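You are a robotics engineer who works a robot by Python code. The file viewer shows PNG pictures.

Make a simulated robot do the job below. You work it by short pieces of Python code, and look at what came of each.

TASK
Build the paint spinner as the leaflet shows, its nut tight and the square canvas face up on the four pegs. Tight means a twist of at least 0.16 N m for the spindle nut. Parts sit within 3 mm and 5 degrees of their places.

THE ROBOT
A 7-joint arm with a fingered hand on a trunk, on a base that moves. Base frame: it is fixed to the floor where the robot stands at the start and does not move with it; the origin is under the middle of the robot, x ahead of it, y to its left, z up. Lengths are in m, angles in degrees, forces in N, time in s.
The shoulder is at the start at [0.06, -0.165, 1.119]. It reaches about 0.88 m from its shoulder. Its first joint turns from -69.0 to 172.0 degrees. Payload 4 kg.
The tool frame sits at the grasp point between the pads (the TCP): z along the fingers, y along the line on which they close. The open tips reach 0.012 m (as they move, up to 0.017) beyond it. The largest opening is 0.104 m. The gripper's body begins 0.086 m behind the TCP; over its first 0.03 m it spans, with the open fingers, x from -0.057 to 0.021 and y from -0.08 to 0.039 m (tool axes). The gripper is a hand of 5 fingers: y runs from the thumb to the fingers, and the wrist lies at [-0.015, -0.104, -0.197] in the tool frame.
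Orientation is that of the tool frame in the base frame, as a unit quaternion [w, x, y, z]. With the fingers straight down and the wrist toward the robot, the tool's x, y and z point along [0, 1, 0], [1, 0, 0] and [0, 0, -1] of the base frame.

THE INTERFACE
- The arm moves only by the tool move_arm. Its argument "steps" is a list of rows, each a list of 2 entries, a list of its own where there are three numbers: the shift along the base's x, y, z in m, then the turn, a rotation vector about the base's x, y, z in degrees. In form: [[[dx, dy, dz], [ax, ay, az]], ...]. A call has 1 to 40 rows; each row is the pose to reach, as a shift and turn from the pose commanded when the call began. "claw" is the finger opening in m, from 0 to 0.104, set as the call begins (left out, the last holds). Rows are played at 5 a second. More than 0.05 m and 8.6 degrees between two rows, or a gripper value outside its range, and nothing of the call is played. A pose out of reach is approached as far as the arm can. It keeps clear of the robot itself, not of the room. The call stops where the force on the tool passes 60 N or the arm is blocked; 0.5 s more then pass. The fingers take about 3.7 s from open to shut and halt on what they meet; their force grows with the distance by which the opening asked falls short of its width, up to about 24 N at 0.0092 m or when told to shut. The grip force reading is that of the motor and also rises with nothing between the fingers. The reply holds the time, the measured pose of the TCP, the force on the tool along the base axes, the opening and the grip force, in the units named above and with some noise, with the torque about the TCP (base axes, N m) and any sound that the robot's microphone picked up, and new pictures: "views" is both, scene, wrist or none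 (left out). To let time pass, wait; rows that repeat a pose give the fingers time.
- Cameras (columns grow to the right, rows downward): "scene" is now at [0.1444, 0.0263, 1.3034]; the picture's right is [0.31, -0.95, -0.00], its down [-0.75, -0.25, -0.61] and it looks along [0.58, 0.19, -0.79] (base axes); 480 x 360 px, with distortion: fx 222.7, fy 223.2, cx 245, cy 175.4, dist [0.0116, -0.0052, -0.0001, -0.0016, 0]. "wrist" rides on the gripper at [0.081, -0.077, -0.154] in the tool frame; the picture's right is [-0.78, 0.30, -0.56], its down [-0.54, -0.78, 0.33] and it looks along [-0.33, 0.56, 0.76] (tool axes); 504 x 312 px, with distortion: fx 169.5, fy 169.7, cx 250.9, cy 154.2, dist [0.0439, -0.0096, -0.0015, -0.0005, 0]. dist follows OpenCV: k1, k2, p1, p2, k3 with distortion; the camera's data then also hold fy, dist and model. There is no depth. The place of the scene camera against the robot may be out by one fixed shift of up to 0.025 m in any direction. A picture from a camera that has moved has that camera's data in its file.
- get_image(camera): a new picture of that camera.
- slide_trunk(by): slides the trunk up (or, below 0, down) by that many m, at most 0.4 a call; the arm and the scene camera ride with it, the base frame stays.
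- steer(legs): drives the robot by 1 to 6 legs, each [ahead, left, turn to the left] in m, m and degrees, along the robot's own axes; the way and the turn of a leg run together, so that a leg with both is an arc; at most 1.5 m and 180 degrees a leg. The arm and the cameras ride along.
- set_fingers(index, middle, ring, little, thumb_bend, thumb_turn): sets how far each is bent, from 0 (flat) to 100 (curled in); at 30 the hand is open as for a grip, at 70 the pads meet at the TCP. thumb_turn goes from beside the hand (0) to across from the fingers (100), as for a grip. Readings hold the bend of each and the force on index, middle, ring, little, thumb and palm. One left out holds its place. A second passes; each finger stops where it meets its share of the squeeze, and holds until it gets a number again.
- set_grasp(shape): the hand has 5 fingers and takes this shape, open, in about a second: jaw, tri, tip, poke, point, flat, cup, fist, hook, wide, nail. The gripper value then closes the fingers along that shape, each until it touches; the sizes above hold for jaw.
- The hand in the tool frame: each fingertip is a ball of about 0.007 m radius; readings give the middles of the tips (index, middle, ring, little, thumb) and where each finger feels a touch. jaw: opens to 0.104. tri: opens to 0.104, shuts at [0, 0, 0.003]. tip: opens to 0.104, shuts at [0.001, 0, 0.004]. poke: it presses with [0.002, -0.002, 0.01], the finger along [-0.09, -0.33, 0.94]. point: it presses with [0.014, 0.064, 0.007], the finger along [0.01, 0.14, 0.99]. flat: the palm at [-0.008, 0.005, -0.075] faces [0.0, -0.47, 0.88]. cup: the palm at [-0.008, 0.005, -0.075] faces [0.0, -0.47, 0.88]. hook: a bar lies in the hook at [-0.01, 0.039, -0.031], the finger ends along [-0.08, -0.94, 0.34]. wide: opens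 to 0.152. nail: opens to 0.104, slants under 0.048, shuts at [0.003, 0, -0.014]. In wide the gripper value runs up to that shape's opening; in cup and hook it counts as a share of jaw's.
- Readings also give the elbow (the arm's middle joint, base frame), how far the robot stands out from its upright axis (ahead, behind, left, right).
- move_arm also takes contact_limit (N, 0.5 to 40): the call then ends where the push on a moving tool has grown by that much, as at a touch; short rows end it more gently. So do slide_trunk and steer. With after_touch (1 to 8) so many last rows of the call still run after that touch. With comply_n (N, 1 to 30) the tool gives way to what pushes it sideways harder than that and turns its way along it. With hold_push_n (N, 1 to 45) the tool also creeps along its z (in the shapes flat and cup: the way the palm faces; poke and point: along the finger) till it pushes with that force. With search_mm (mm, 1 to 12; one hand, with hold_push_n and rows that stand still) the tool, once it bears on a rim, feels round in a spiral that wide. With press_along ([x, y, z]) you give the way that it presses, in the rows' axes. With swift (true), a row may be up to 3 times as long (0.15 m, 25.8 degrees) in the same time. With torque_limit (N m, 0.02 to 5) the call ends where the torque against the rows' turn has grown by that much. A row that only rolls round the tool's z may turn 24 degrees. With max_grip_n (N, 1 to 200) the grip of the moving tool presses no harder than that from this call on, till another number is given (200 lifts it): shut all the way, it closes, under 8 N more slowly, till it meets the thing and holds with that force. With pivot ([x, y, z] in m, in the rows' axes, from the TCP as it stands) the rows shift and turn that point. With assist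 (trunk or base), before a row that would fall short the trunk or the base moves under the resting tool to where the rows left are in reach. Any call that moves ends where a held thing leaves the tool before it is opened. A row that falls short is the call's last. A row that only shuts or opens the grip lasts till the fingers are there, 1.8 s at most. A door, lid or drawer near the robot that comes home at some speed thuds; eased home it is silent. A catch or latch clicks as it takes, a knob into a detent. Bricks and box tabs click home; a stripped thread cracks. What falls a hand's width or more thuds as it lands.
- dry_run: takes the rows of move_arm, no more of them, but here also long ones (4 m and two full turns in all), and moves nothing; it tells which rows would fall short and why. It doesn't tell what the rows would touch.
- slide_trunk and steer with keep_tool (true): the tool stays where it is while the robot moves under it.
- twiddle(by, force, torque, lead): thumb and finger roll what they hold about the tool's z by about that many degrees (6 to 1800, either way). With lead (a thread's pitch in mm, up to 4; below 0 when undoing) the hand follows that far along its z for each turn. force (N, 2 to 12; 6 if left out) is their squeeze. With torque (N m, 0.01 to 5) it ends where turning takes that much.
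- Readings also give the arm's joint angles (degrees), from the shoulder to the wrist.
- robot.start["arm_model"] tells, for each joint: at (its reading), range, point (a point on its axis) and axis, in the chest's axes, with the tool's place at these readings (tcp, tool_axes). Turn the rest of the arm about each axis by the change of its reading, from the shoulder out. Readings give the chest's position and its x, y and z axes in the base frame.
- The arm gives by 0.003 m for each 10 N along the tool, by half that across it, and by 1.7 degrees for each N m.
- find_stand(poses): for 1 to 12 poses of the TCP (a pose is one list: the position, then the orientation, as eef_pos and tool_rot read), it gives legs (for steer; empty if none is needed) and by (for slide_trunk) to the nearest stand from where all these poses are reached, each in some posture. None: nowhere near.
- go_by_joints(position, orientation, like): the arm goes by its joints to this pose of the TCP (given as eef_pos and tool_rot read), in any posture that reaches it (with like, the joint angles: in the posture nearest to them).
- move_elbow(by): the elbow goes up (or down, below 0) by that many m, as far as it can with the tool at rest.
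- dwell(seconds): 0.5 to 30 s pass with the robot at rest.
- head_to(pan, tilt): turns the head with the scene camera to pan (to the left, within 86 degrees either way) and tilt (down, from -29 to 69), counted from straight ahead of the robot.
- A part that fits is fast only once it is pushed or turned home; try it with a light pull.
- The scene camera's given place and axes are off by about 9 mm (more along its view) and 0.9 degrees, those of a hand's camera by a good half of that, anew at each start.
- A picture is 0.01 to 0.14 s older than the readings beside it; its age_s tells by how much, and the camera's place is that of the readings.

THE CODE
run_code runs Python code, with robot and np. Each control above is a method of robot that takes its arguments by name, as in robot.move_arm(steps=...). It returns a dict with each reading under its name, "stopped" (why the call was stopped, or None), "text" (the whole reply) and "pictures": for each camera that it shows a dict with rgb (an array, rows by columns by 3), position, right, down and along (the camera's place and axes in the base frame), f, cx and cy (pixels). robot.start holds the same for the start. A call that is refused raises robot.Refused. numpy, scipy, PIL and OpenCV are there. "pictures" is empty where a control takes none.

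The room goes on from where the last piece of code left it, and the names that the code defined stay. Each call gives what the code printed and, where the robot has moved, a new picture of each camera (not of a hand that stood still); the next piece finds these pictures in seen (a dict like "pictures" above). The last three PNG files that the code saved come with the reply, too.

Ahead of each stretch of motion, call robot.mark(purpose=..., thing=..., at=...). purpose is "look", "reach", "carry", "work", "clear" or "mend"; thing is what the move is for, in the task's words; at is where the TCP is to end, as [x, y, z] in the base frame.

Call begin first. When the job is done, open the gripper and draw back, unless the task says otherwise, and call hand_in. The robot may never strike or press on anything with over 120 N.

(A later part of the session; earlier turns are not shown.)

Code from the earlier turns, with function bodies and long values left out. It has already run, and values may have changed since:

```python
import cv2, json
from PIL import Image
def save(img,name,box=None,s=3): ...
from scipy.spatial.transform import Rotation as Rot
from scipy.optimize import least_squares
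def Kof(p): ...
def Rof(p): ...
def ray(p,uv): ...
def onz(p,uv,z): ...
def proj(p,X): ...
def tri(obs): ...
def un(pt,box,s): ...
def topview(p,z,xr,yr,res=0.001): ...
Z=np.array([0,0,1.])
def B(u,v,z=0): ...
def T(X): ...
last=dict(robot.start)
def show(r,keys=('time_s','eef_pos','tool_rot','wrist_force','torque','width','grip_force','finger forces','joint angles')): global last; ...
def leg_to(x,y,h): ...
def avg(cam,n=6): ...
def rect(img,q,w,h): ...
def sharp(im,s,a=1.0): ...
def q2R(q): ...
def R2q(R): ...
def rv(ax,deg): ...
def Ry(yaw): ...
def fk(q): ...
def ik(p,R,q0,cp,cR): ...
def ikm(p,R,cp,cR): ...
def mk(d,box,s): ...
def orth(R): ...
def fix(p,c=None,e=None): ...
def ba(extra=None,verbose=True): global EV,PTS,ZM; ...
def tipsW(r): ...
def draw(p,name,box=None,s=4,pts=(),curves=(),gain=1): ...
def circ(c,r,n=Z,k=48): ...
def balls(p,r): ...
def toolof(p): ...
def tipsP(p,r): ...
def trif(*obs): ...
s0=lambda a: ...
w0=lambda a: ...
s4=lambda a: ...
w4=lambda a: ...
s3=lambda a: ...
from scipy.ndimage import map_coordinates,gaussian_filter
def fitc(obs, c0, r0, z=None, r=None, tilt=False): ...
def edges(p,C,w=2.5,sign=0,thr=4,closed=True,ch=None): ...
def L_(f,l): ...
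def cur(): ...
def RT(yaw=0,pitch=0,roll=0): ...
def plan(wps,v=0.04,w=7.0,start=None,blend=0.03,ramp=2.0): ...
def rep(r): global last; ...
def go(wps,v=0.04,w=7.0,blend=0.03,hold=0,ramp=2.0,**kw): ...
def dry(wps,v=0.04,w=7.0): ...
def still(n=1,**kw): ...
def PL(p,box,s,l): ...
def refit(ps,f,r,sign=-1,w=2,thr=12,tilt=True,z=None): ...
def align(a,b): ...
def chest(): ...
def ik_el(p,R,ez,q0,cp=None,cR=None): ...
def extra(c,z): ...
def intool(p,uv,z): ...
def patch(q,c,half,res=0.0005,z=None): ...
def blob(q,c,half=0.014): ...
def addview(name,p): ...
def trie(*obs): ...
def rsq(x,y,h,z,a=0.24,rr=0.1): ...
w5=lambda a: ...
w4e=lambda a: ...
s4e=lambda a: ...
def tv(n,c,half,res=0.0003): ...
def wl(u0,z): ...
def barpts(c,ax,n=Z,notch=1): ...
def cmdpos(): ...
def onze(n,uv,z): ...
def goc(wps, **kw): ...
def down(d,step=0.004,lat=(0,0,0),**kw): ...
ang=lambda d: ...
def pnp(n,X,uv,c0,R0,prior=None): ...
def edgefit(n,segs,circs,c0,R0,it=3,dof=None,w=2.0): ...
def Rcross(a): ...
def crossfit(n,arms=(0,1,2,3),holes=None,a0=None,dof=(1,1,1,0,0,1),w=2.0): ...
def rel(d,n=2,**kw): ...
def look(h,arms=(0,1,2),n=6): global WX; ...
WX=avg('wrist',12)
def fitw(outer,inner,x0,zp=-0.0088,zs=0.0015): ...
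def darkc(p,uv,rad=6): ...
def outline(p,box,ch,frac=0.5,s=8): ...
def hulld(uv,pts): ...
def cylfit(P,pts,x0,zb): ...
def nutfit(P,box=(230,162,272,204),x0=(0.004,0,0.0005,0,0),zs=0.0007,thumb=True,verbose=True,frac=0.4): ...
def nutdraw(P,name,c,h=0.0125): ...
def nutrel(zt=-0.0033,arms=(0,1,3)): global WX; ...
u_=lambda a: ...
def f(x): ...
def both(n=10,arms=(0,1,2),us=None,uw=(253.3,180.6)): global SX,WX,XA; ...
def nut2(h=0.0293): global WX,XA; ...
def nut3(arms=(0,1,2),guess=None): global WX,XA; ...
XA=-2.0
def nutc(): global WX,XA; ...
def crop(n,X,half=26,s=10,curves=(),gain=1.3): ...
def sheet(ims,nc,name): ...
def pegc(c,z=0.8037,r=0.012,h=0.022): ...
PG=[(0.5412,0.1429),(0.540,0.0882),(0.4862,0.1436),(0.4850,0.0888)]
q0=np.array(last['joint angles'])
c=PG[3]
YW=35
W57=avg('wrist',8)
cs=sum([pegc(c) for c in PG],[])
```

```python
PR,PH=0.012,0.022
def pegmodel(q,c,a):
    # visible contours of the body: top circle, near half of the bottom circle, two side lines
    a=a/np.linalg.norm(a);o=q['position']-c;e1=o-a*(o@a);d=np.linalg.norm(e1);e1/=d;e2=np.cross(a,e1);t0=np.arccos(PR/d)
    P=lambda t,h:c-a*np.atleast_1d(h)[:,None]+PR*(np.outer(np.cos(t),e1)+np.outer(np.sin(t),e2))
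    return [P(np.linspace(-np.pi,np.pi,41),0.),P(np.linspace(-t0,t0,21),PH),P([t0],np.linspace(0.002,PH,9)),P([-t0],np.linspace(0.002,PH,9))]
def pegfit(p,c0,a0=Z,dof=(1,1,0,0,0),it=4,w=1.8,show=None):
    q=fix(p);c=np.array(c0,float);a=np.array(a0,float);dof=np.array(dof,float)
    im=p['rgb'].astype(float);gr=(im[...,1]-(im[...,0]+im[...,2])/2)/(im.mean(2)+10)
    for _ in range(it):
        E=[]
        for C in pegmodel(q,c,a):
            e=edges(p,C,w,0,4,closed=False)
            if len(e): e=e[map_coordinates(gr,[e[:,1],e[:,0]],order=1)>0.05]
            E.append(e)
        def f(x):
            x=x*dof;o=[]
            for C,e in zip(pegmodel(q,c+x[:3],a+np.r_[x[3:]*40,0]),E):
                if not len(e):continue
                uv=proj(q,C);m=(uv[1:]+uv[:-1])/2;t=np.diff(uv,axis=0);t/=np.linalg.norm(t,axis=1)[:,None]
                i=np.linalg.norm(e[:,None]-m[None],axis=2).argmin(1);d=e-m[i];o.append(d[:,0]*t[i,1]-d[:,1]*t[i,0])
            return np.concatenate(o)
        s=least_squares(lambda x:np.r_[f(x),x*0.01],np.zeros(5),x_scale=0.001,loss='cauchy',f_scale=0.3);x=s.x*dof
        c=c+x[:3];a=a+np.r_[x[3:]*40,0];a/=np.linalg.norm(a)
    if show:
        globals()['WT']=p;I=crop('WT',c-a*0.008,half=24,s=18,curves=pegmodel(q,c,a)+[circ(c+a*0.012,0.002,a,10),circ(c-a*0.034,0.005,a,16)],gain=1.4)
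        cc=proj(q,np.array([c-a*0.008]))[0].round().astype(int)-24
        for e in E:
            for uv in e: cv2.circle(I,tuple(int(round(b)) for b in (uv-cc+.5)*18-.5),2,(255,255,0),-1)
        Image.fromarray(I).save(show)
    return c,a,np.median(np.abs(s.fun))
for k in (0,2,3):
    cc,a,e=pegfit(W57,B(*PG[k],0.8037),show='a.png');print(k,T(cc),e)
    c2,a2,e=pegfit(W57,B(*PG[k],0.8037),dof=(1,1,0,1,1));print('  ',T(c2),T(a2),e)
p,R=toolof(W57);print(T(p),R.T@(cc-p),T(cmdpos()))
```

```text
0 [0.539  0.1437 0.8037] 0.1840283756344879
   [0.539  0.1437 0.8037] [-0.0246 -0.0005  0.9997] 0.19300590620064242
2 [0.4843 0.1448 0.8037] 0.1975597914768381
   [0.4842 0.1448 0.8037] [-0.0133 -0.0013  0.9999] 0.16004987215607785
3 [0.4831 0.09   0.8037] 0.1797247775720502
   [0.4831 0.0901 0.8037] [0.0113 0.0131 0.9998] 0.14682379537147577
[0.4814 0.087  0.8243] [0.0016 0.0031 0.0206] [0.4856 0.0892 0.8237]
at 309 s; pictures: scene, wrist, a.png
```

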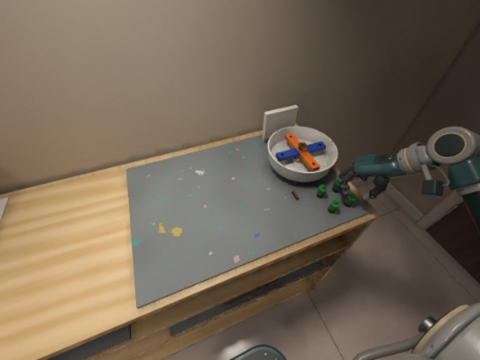

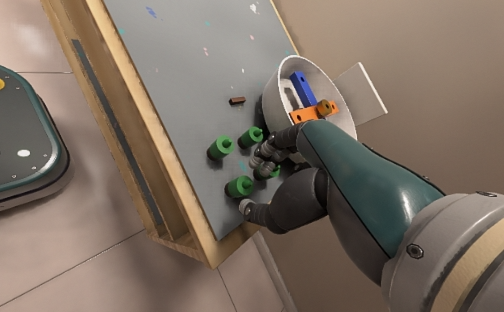

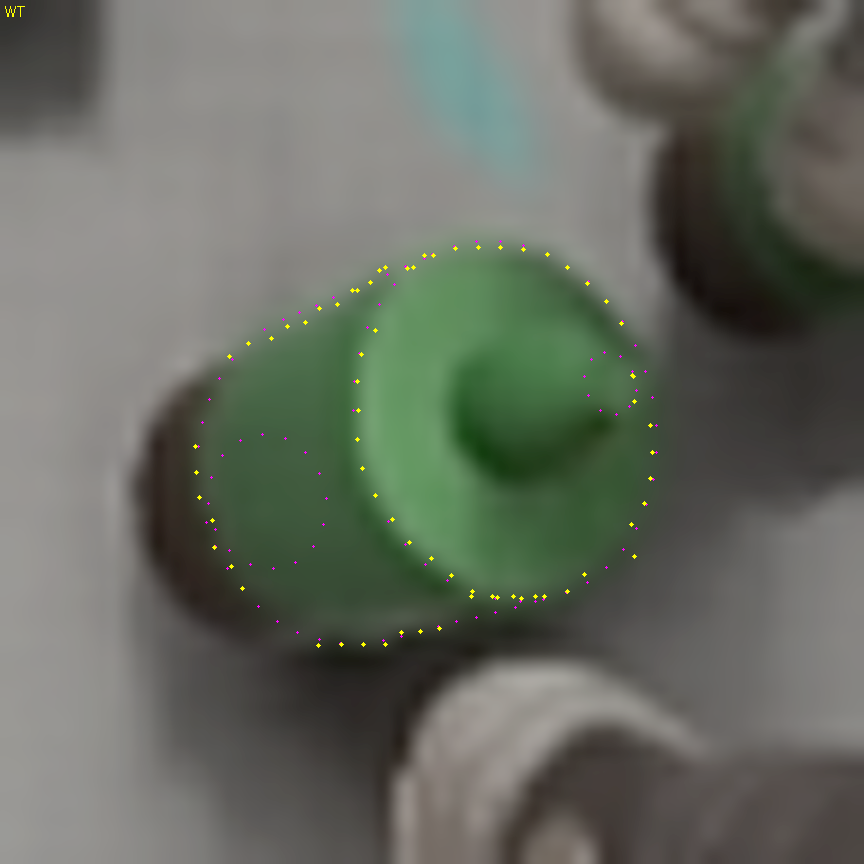

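```python
def pegtool(c,z=0.8037,n=6,show=None):
    global WP
    WP=avg('wrist',n);p,R=toolof(WP);cc,a,e=pegfit(WP,B(*c,z),w=2.5);cc,a,e=pegfit(WP,cc,show=show)
    h=R.T@(cc-p);print('peg',T(cc),'tool mm',h*1e3,'uv mm',T(cc-p)*1e3,round(e,2),'tcp',T(p));return h
r=rel((1.2,2.6,-26),3)
h=pegtool(PG[3],show='a.png')
```

```text
t 310.1 stop: None | uvz [0.4859 0.091  0.7995] yaw 35.2 zax [ 0.001 -0.003 -1.   ] F [ 0.2 -0.   0. ] M [-0.02  0.   -0.01] w 0.0367 g 0.0 ff [0.0, 0.0, 0.0, 0.1, 0.0, 0.0] q [-23.0, 46.9, 40.8, 105.9, 80.5, -82.6, -46.7] elb [0.11 0.11 0.91]
   > joints allow a turn about the tool's z of: [120.0, -150.0]
peg [0.4853 0.0917 0.8037] tool mm [ 0.8762  0.0708 -5.1095] uv mm [-0.4572  0.7701  5.1066] 0.11 tcp [0.4858 0.091  0.7986]
at 310 s; pictures: scene, wrist, a.png
```

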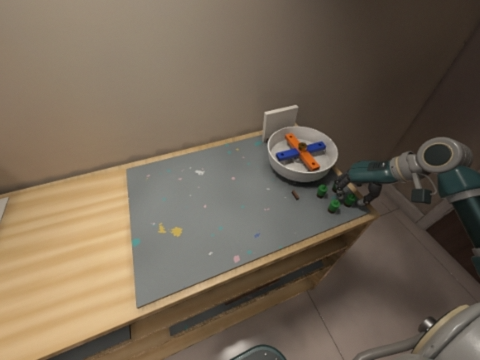

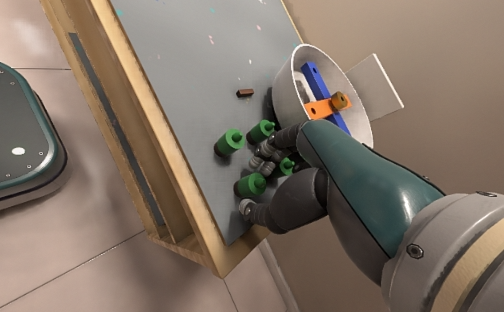

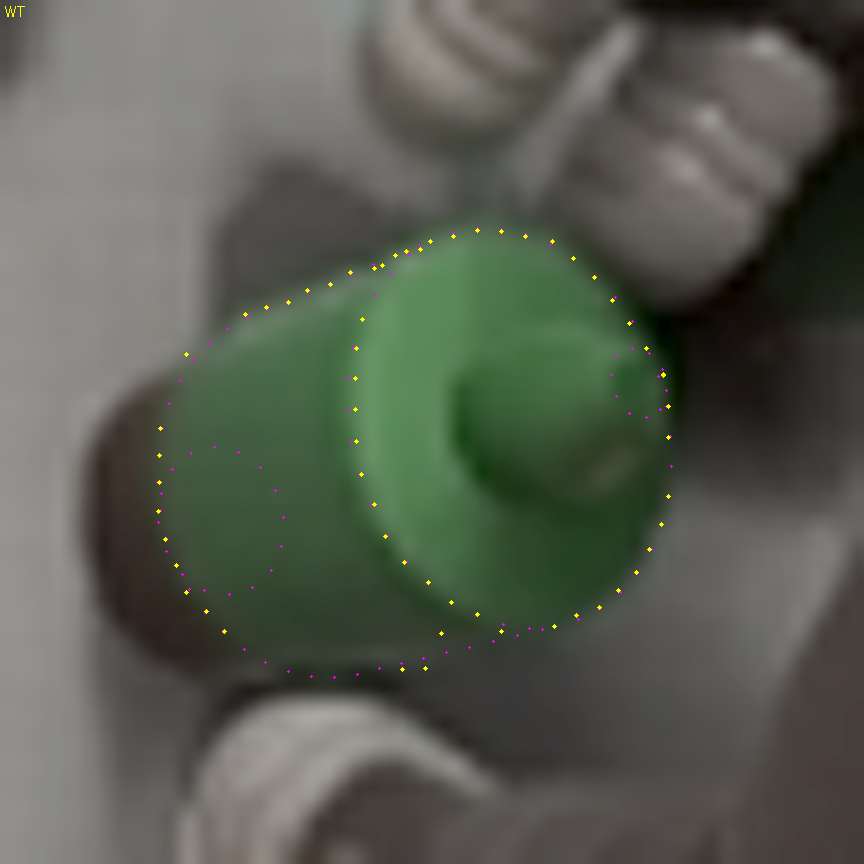

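```python
W58=WP
r=rel((-0.4,0.6,-0.3),1,claw=0.0,max_grip_n=16)
print(r['fingertips'])
h=pegtool(PG[3],show='a.png')
```

```text
t 311.8 stop: None | uvz [0.485  0.0913 0.7962] yaw 35.2 zax [ 0.001 -0.003 -1.   ] F [0.4 0.5 0.6] M [-0.03 -0.01  0.02] w 0.0161 g 11.2 ff [5.6, 5.6, 0.0, 0.1, 10.4, 0.0] q [-23.1, 46.7, 40.9, 106.1, 80.4, -82.6, -46.7] elb [0.11 0.11 0.91]
   > touch: [[0.0065, 0.0099, 0.0037], [-0.007, 0.0107, 0.0036], -, -, [-0.0005, -0.0114, 0.0025]]
   > joints allow a turn about the tool's z of: [120.0, -150.0]
[[0.0085, 0.0133, 0.0044], [-0.0081, 0.0138, 0.0046], [-0.025, -0.0069, -0.0601], [-0.0349, -0.0065, -0.0656], [0.0001, -0.0165, 0.0036]]
peg [0.4853 0.0907 0.8037] tool mm [-0.5353 -0.0531 -7.3013] uv mm [ 0.2497 -0.4455  7.3032] 0.24 tcp [0.485  0.0911 0.7964]
at 312 s; pictures: scene, wrist, a.png
```

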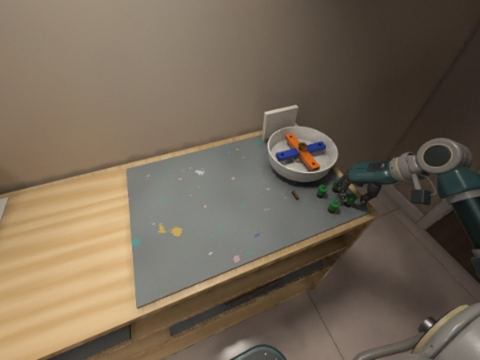

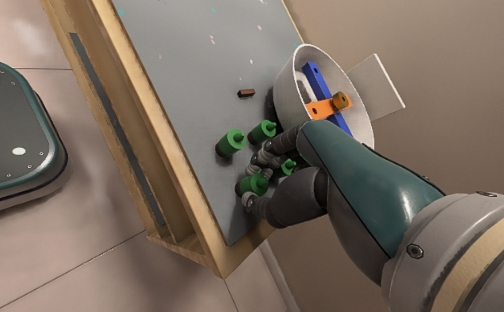

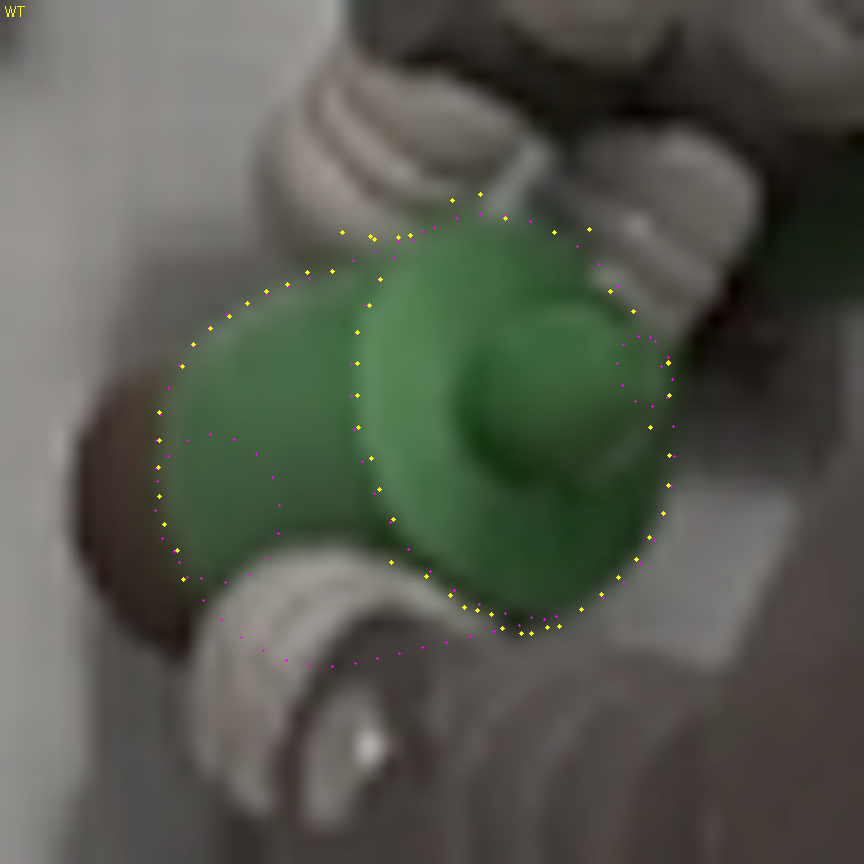

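```python
W59=WP;ZG=T(cmdpos())[2];print(ZG)
SP=(0.6765,0.1373)
def hole(k,c=None,a=None):
    c=B(*SP,0.8335) if c is None else c;a=XA if a is None else a;t=np.radians(a+90*k);return c+B(0.066*np.cos(t),0.066*np.sin(t),0)
print(XA,[T(hole(k)) for k in range(4)])
robot.mark(purpose='carry',thing='first peg',at=(hole(0)+Z*0.0155).tolist())
r=rep(robot.move_arm(steps=[[[0,0,z],[0,0,0]] for z in (0.005,0.014,0.028,0.05)]))
W60=avg('wrist',8);p,R=toolof(W60)
cc,a,e=pegfit(W60,p+R@[0,0,-0.0068],dof=(1,1,0,1,1),show='a.png');print(R.T@(cc-p)*1e3,R.T@a,e)
draw(W60,'b.png',(170,130,310,250),8,gain=1.4)
```

```text
0.7983357031073433
-1.4939391390432004 [array([0.7425, 0.1356, 0.8335]), array([0.6782, 0.2033, 0.8335]), array([0.6105, 0.139 , 0.8335]), array([0.6748, 0.0713, 0.8335])]
t 313.7 stop: None | uvz [0.4869 0.0909 0.8471] yaw 35.2 zax [ 0.001 -0.003 -1.   ] F [-0.2  0.  -0.1] M [ 0.01 -0.01 -0.03] w 0.0147 g 11.3 ff [6.1, 6.0, 0.0, 0.1, 10.9, 0.1] q [-22.1, 50.4, 44.7, 108.5, 83.5, -87.0, -41.8] elb [0.12 0.1  0.92]
   > touch: [[0.0062, 0.0094, 0.0039], [-0.0063, 0.0096, 0.0041], -, -, [0.0, -0.0125, 0.0021]]
   > joints allow a turn about the tool's z of: [110.0, -150.0]
[-0.3685  0.0497 -6.7986] [ 0.0213 -0.003  -0.9998] 0.165796982709455
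at 314 s; pictures: scene, wrist, a.png, b.png
```

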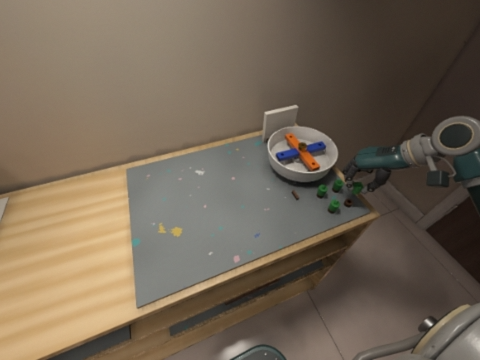

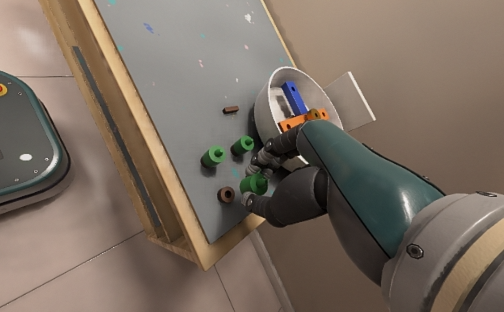

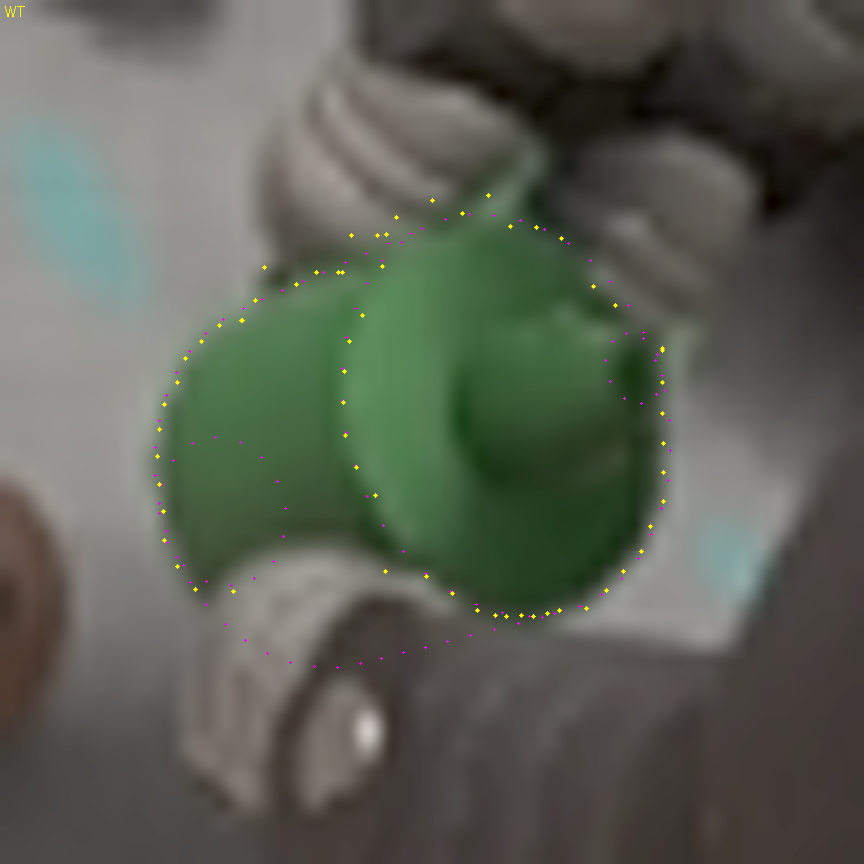

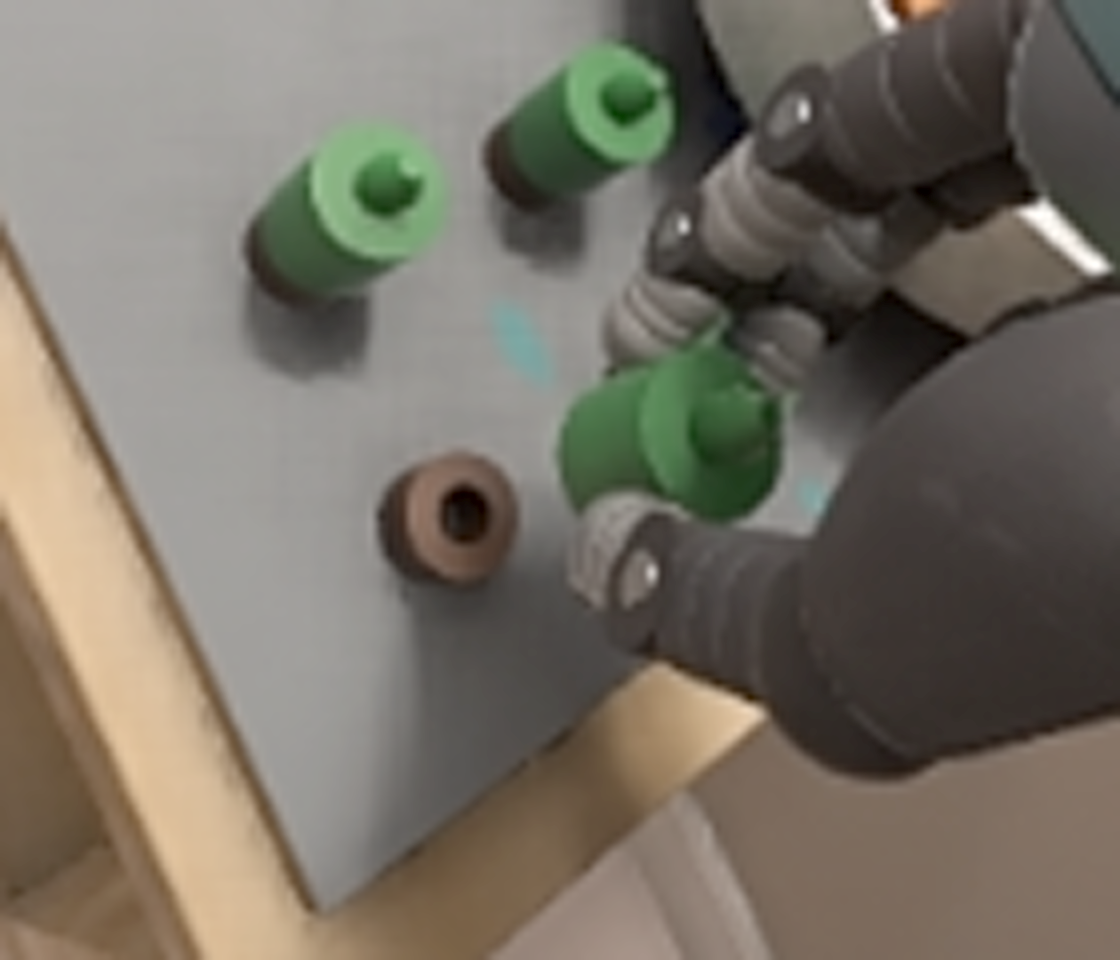

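```python
H=T(hole(0))
r=goc([(B(0.51,0.095,0.897),None),(B(H[0]-0.015,H[1]-0.003,0.897),None),(B(H[0],H[1],0.879),None)])
def peglook(k,zt=-0.006,arms=None,holes=None,n=8):
    global WX,LK
    WX=avg('wrist',n);p,R=toolof(WX)
    cc,a,e=pegfit(WX,p+R@[0,0,zt],dof=(1,1,0,1,1));tip=cc-a*0.034
    c,Rr,e2=crossfit('WX',arms or (0,1,2,3),holes)
    hk=c+Rr@rv(Z,90*k)@[.066,0,0]
    print('peg top tool',R.T@(cc-p)*1e3,'axis',T(a),'tip tool',R.T@(tip-p)*1e3,round(e,2))
    print('cross',T(c),round(ang(T(Rr[:,0])),1),round(e2,2),'hole',T(hk),'tip-hole mm',T(tip-hk)*1e3,'cmd-act',T(cmdpos()-p)*1e3)
    cs=[circ(c+Rr@rv(Z,90*j)@[.066,0,0],.0053,k=16) for j in range(4)]
    for j in range(4):
        Q=Rr@rv(Z,90*j)
        for a_,b_ in [((.082,-.013,0),(.016,-.013,0)),((.082,.013,0),(.016,.013,0)),((.082,-.013,0),(.082,.013,0))]: cs.append(c+np.linspace(a_,b_,12)@Q.T)
    draw(WX,'a.png',(140,100,360,300),5,curves=cs,gain=1.3)
    Image.fromarray(crop('WX',tip,half=30,s=16,curves=cs+pegmodel(fix(WX),cc,a))).save('b.png')
    LK=(p,R,cc,a,tip,c,Rr,hk);return LK
peglook(0);W61=WX
```

```text
t 316.2 stop: None | uvz [0.7427 0.1363 0.8758] yaw 35.4 zax [ 0.001 -0.004 -1.   ] F [-1.   1.  -0.4] M [-0.01 -0.02 -0.02] w 0.0146 g 16.2 ff [7.9, 8.8, 0.0, 0.1, 15.5, 0.0] q [46.8, 51.0, -19.4, 69.1, 74.8, -79.7, -38.6] elb [0.36 0.11 0.99]
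   > touch: [[0.0058, 0.0093, 0.0038], [-0.007, 0.0102, 0.0028], -, -, [-0.0006, -0.0118, 0.0028]]
   > joints allow a turn about the tool's z of: [180.0, -50.0]
peg top tool [-0.6864  0.8699 -5.9999] axis [0.0069 0.0676 0.9977] tip tool [-2.3526 -0.5883 27.9279] 0.16
cross [0.6773 0.137  0.8331] -1.7 0.78 hole [0.7433 0.135  0.8331] tip-hole mm [ 0.8041 -2.1577 14.128 ] cmd-act [-0.7042  0.6404  3.3592]
at 316 s; pictures: scene, wrist, a.png, b.png
```

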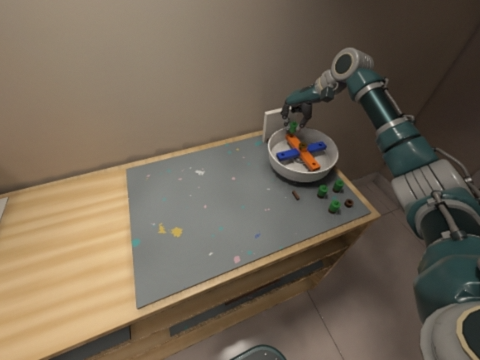

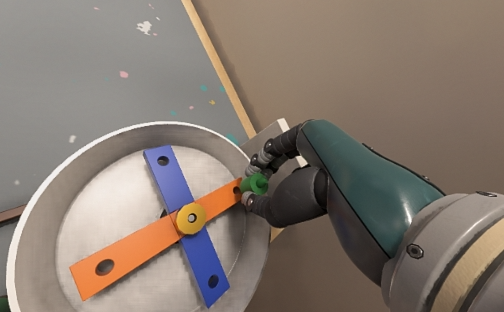

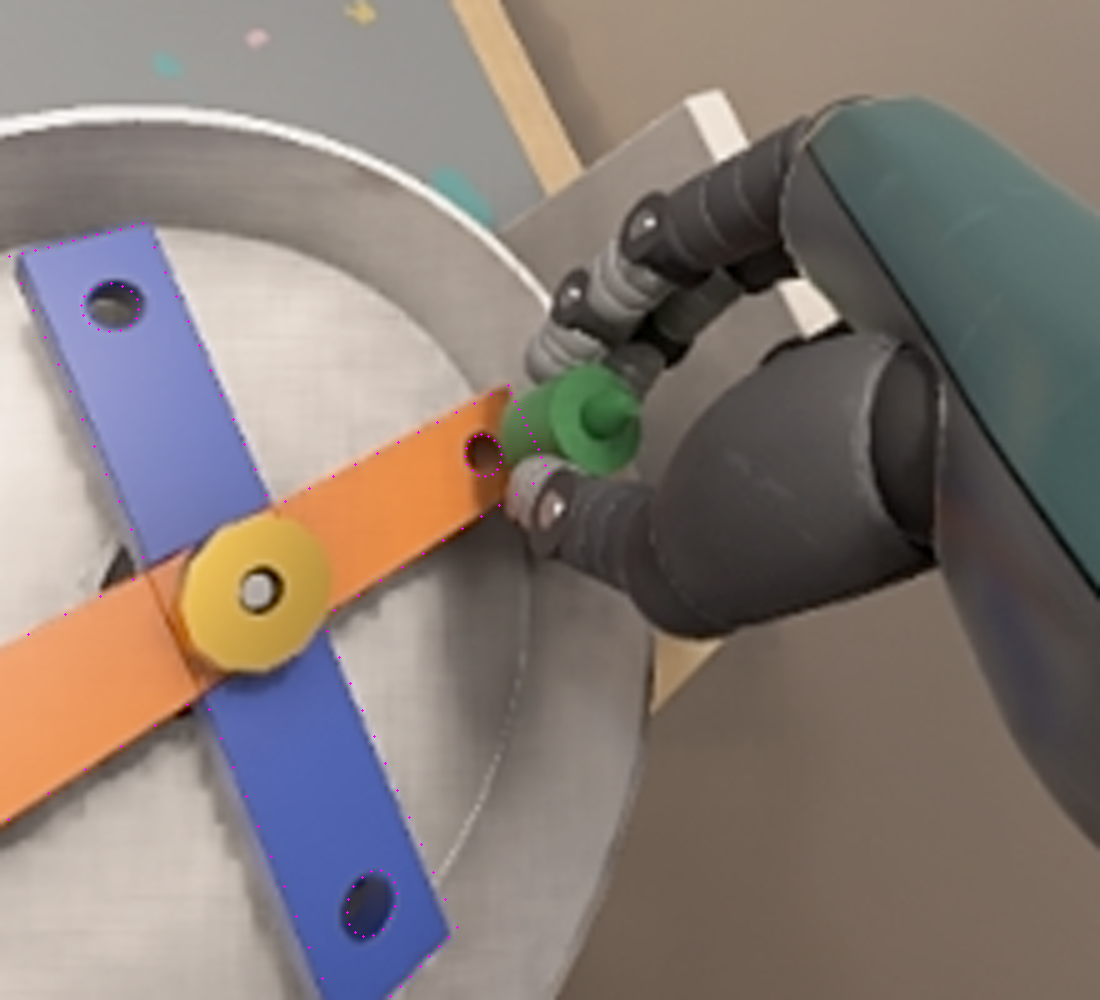

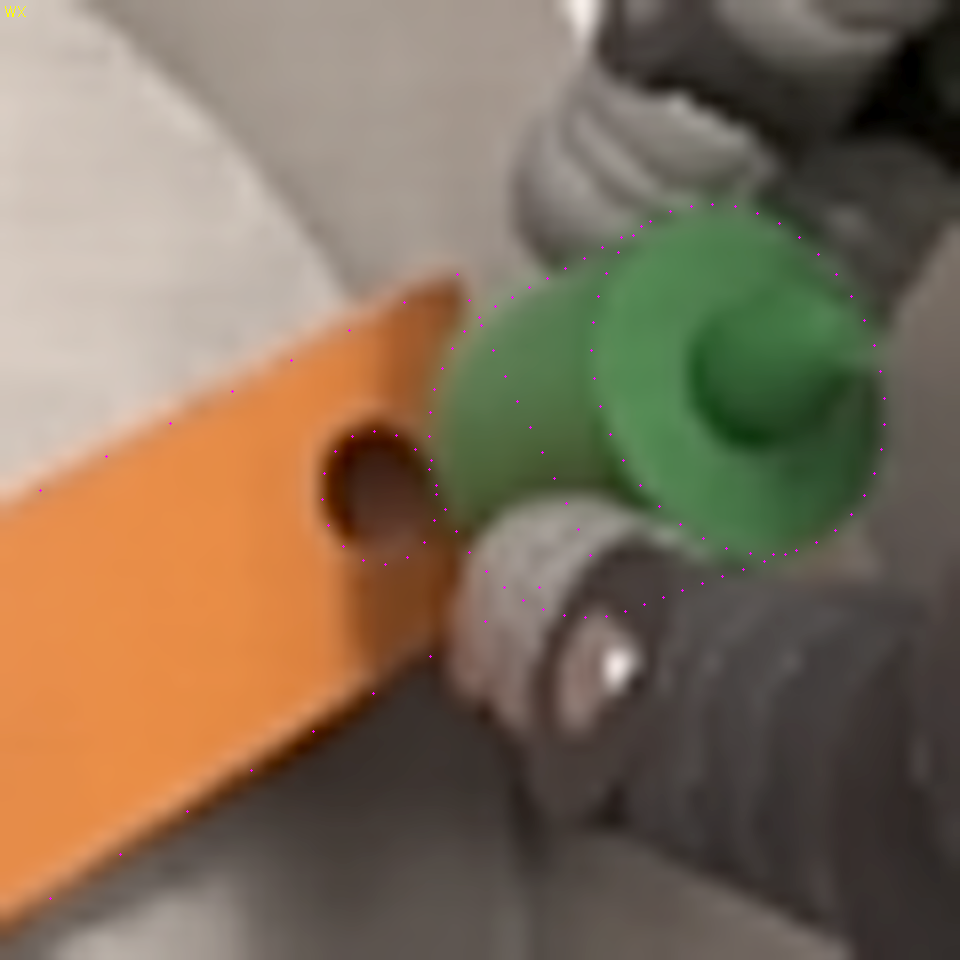

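```python
W61=avg('wrist',16)
def zoom(p,box,s,gain=1.3,curves=()):
    im=cv2.resize(np.ascontiguousarray(p['rgb'][box[1]:box[3],box[0]:box[2]]),None,fx=s,fy=s,interpolation=cv2.INTER_CUBIC);im=(255*(im/255.)**(1/gain)).astype('uint8');q=fix(p)
    for C in curves:
        for uv in (proj(q,C)-box[:2]+.5)*s-.5:
            if np.abs(uv).max()<1e4: cv2.circle(im,tuple(int(round(a)) for a in uv),1,(255,0,255),-1)
    return im
bx=(234,166,276,204);ims=[]
for P_,zt in [(W58,-0.006),(W59,-0.006),(W60,-0.006),(W61,-0.006)]:
    p,R=toolof(P_);cc,a,e=pegfit(P_,p+R@[0,0,zt],dof=(1,1,0,1,1));cc,a,e=pegfit(P_,cc,a,dof=(1,1,0,1,1),w=1.0,show='b.png');print(R.T@(cc-p)*1e3,R.T@a,R.T@(cc-a*0.034-p)*1e3,e)
    ims.append(zoom(P_,bx,16,curves=pegmodel(fix(P_),cc,a)+[circ(cc+a*0.012,0.002,a,10),circ(cc,0.005,a,16)]))
sheet(ims,2,'a.png')
```

```text
[ 1.2856 -0.3907 -6.0044] [-0.01    0.003  -0.9999] [ 1.6239 -0.4929 27.9938] 0.15506737527547765
[-1.3719  0.5743 -5.9949] [-0.0179 -0.0005 -0.9998] [-0.7641  0.5908 27.9996] 0.12961576320971555
[-0.8135  0.3919 -5.9976] [ 0.0161  0.0022 -0.9999] [-1.3602  0.3184 27.9979] 0.16655874297772447
[-0.7548  0.8828 -5.9998] [ 0.0509  0.0413 -0.9979] [-2.4842 -0.5207 27.9272] 0.17811097832715295
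at 316 s; pictures: b.png, a.png
```

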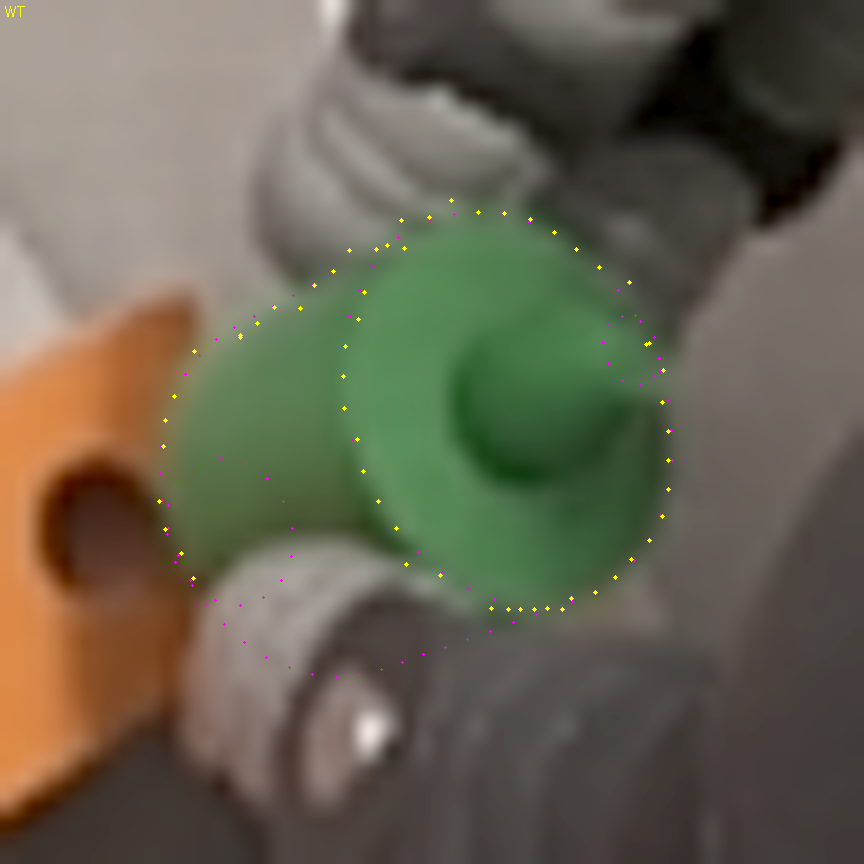

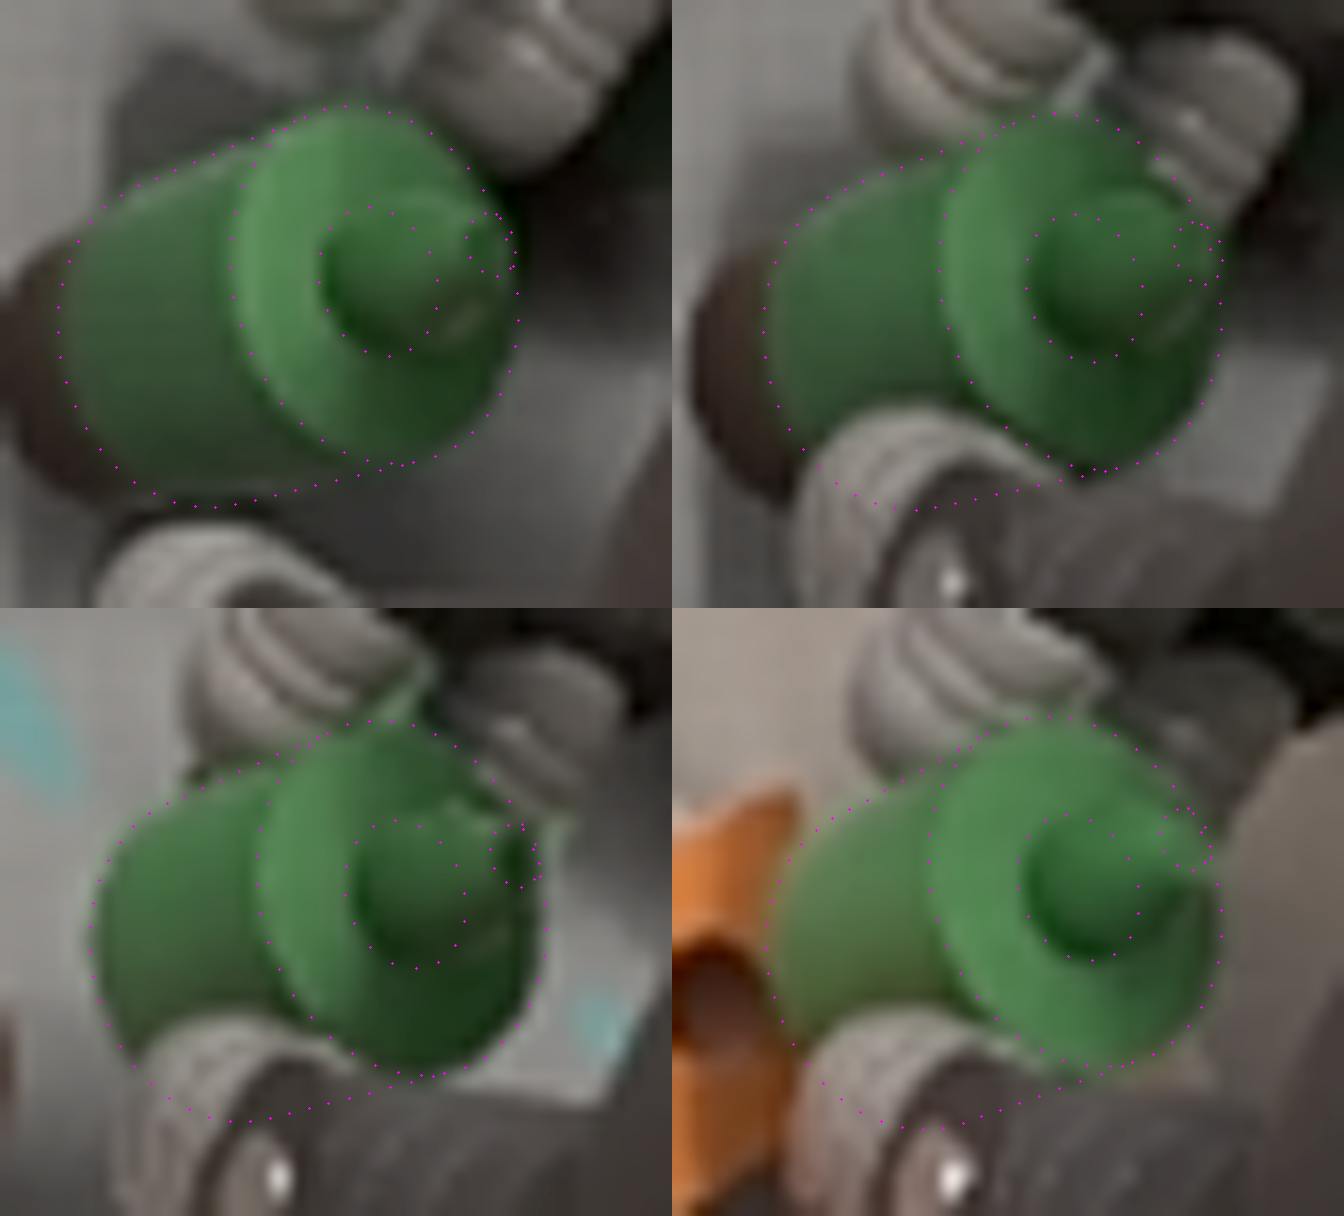

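```python
def holefit(n,hk,Rr):
    c2,_,e=edgefit(n,[],[(np.zeros(3),.0053)],hk,Rr,dof=np.array([1,1,0,0,0,0.]),w=1.5);return c2,e
c,Rr,e=crossfit('W61');print(T(c),e)
for k in range(4):
    hk=c+Rr@rv(Z,90*k)@[.066,0,0];h2,e=holefit('W61',hk,Rr);print(k,T(h2),T(h2-hk)*1e3,round(e,2))
for arms in [(0,2),(1,3)]:
    c1,R1,e=crossfit('W61',arms);print(arms,T(c1),ang(T(R1[:,0])),e,T(c1+R1@[.066,0,0]))
c1,R1,e=crossfit('W61',dof=(1,1,1,1,1,1));print(T(c1),T(R1[:,2]),e,T(c1+R1@[.066,0,0]))
for n in ('W56','W55'):
    c1,R1,e=crossfit(n,(0,1,2),(1,2));print(n,T(c1),ang(T(R1[:,0])),e)
    for k in (1,2):
        hk=c1+R1@rv(Z,90*k)@[.066,0,0];h2,e=holefit(n,hk,R1);print(k,T(h2),T(h2-hk)*1e3,round(e,2))
hk,_=holefit('W61',c+Rr@[.066,0,0],Rr)
Image.fromarray(zoom(W61,(220,170,260,210),22,curves=[circ(hk,.0053,k=24)])).save('a.png')
p,R=toolof(W61);cc,a,e=pegfit(W61,p+R@[0,0,-0.0074],dof=(1,1,0,1,1));print(T(cc-a*0.034-hk)*1e3,T(a))
```

```text
[0.6773 0.137  0.8331] 0.7746136310311426
0 [0.7435 0.1358 0.8331] [0.2722 0.842  0.    ] 0.36
1 [0.6804 0.2031 0.8331] [1.1288 0.2014 0.    ] 0.22
2 [0.6113 0.1388 0.8331] [-0.076  -0.1356  0.    ] 0.19
3 [0.6742 0.0711 0.8331] [-1.1359  0.141   0.    ] 0.15
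(0, 2) [0.6772 0.1371 0.8328] -1.472576037263382 0.4033397234256212 [0.7432 0.1354 0.8328]
(1, 3) [0.6774 0.1371 0.833 ] -2.833800234552495 0.3327689881777731 [0.7433 0.1338 0.833 ]
[0.6774 0.1367 0.8333] [ 0.0094 -0.024   0.9997] 0.6843789672866464 [0.7434 0.1344 0.8326]
W56 [0.6783 0.1378 0.8334] -1.3326279775476013 0.4976007144631678
1 [0.6804 0.204  0.8334] [0.5448 0.2743 0.    ] 0.17
2 [0.6111 0.1394 0.8334] [-1.2251  0.1499  0.    ] 0.1
W55 [0.6784 0.1377 0.8334] -1.3323761395662472 0.4965357338660003
1 [0.6805 0.2041 0.8334] [0.6059 0.3308 0.    ] 0.16
2 [0.6111 0.1394 0.8334] [-1.2508  0.1417  0.    ] 0.12
[-0.5188 -3.2217 15.5642] [0.0071 0.0818 0.9966]
at 316 s; pictures: a.png
```

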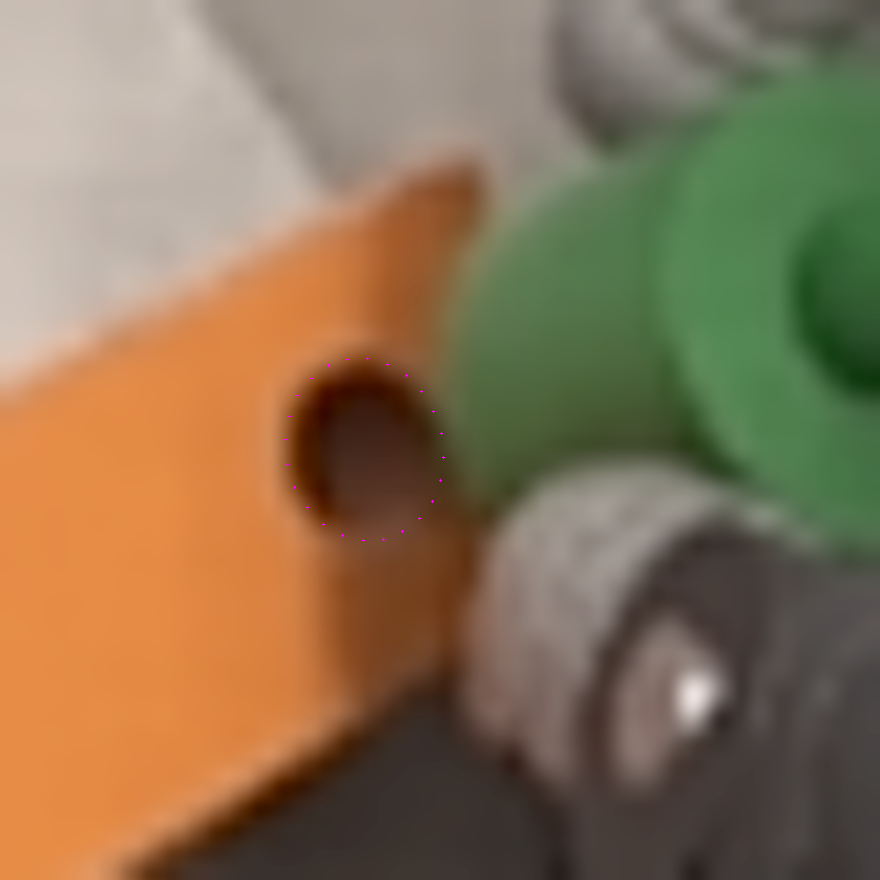

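```python
def pegmove(tip,a,hk,p,dz,k=0.85,n=2,**kw):
    w=Rot.from_matrix(align(a,Z)).as_rotvec()*k;Q=Rot.from_rotvec(w).as_matrix()
    d=hk+Z*dz+Q@(p-tip)-p
    return rep(robot.move_arm(steps=[[(d*(i+1)/n).tolist(),(np.degrees(w)*(i+1)/n).tolist()] for i in range(n)],**kw))
r=pegmove(cc-a*0.034,a,hk,p,0.006)
HOFF={0:(0.2,0.7),1:(1.1,0.2),2:(-0.1,-0.1),3:(-1.1,0.1)}
def peglook(k,zt=-0.0074,arms=(0,1,2,3),holes=None,n=10):
    global WX,LK
    WX=avg('wrist',n);p,R=toolof(WX)
    cc,a,e=pegfit(WX,p+R@[0,0,zt],dof=(1,1,0,1,1));cc,a,e=pegfit(WX,cc,a,dof=(1,1,0,1,1),w=1.1);tip=cc-a*0.034
    c,Rr,e2=crossfit('WX',arms,holes)
    hk=c+Rr@rv(Z,90*k)@[.066,0,0]+(B(*HOFF[k],0)*1e-3 if len(arms)>2 else 0)
    print('peg top tool',R.T@(cc-p)*1e3,'grip level',R.T@(cc-a*(0.004-zt)-p)*1e3,'axis',T(a),'tip tool',R.T@(tip-p)*1e3,round(e,2))
    print('cross',T(c),round(ang(T(Rr[:,0])),1),round(e2,2),'hole',T(hk),'tip-hole mm',T(tip-hk)*1e3,'cmd-act',T(cmdpos()-p)*1e3)
    cs=[circ(hk,.0053,k=16)]
    for j in range(4):
        Q=Rr@rv(Z,90*j)
        for a_,b_ in [((.082,-.013,0),(.016,-.013,0)),((.082,.013,0),(.016,.013,0)),((.082,-.013,0),(.082,.013,0))]: cs.append(c+np.linspace(a_,b_,12)@Q.T)
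    Image.fromarray(crop('WX',tip,half=36,s=14,curves=cs+pegmodel(fix(WX),cc,a)+[circ(cc+a*0.012,0.002,a,10)])).save('b.png')
    LK=(p,R,cc,a,tip,c,Rr,hk);return LK
p,R,cc,a,tip,c,Rr,hk=peglook(0,holes=(1,2,3));W62=WX
c1,R1,e=crossfit('WX',(0,2),(2,));print(T(c1+R1@[.066,0,0]),e)
```

```text
t 317.7 stop: None | uvz [0.7422 0.1368 0.8674] yaw 35.2 zax [ 0.014  0.063 -0.998] F [ 0.  -0.4 -0.4] M [ 0.01  0.01 -0.01] w 0.0146 g 16.1 ff [7.9, 8.8, 0.0, 0.0, 15.5, 0.1] q [45.0, 50.6, -17.3, 67.4, 77.7, -78.6, -40.2] elb [0.35 0.11 0.98]
   > touch: [[0.0056, 0.0097, 0.003], [-0.0071, 0.01, 0.0024], -, -, [-0.0003, -0.0122, 0.002]]
   > joints allow a turn about the tool's z of: [180.0, -40.0]
peg top tool [-0.0741  0.0855 -7.3992] grip level [-0.6809 -0.4267  3.9731] axis [-0.0075  0.0059  1.    ] tip tool [-1.8838 -1.442  26.5182] 0.13
cross [0.6763 0.1375 0.8351] -1.7 0.8 hole [0.7425 0.1363 0.8351] tip-hole mm [-0.7391  0.0854  7.3039] cmd-act [ 1.7172 -0.0829 -0.0789]
[0.7423 0.1361 0.8353] 0.29981866037383287
at 318 s; pictures: scene, wrist, b.png
```

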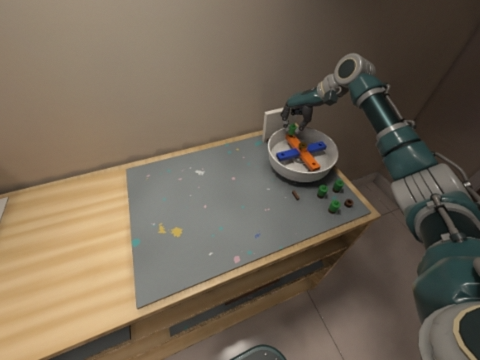

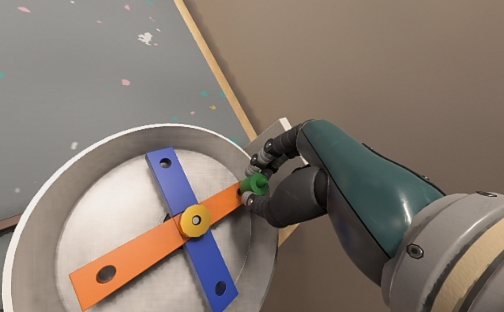

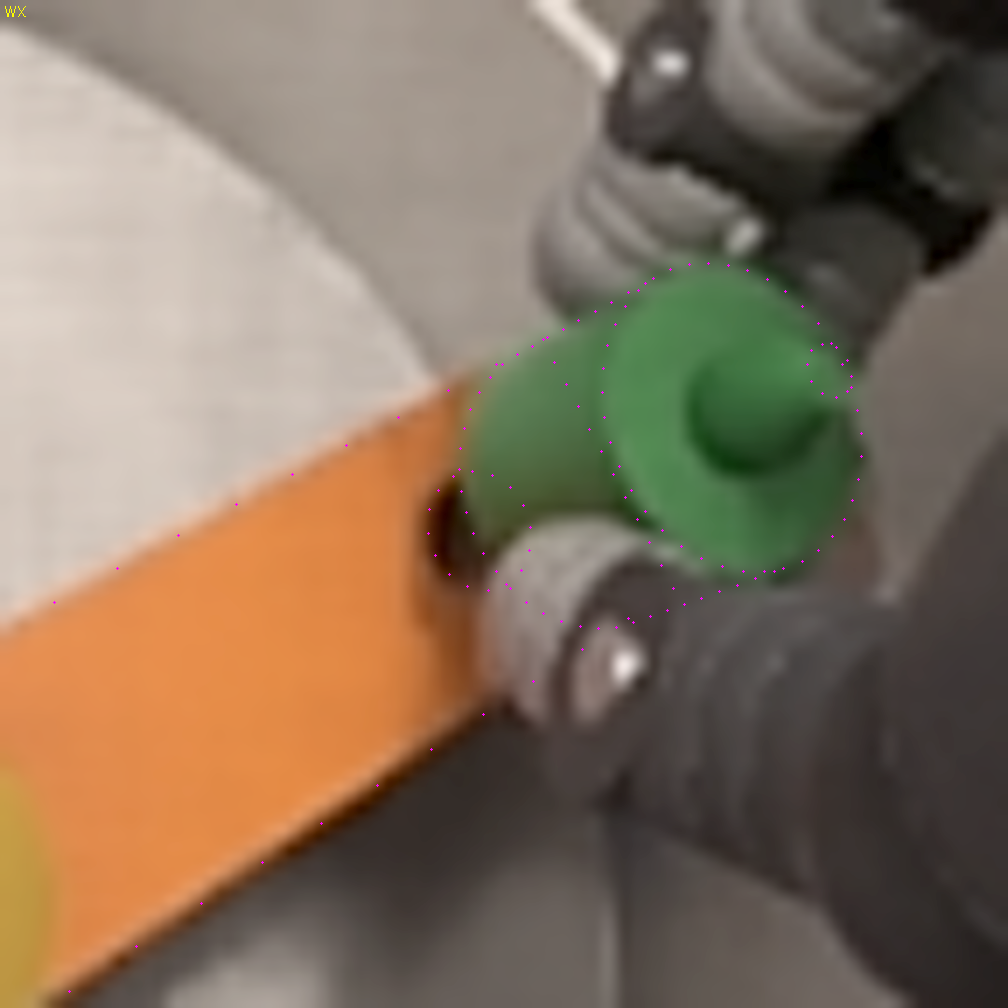

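```python
def ins(lat,d,step=2.5,**kw):
    n=int(np.ceil(d/step));return rep(robot.move_arm(steps=[[(B(lat[0],lat[1],-d*(i+1)/n)*1e-3).tolist(),[0,0,0]] for i in range(n)],**kw))
r=ins((0.5,0),20,contact_limit=3)
p,R,cc,a,tip,c,Rr,hk=peglook(0,holes=(1,2,3));W63=WX
```

```text
t 319.3 stop: stopped in row 6: the force on the tool changed by as much as was asked; the commanded pose now lies on the row's line, as far along as the tool got | uvz [0.7423 0.1371 0.8592] yaw 35.2 zax [ 0.014  0.063 -0.998] F [0.6 0.3 1.7] M [ 0.02 -0.01  0.01] w 0.0147 g 15.7 ff [8.2, 9.0, 0.0, 0.1, 15.6, 0.1] q [44.5, 50.2, -17.3, 66.7, 77.6, -77.9, -41.0] elb [0.36 0.11 0.97]
   > touch: [[0.0062, 0.009, 0.0036], [-0.0064, 0.0096, 0.0032], -, -, [-0.0003, -0.0121, 0.0031]]
   > joints allow a turn about the tool's z of: [130.0, -40.0]
   > stopped in row 6: the force on the tool changed by as much as was asked; the commanded pose now lies on the row's line, as far along as the tool got
peg top tool [-0.1064  0.082  -7.4008] grip level [-0.7351 -0.4573  3.9691] axis [-0.0063  0.0107  0.9999] tip tool [-1.9814 -1.5263 26.5094] 0.16
cross [0.6761 0.1371 0.8354] -1.8 0.71 hole [0.7423 0.1358 0.8354] tip-hole mm [ 1.1028  0.6249 -0.0635] cmd-act [ 0.2132 -0.3077 -2.283 ]
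at 319 s; pictures: scene, wrist, b.png
```

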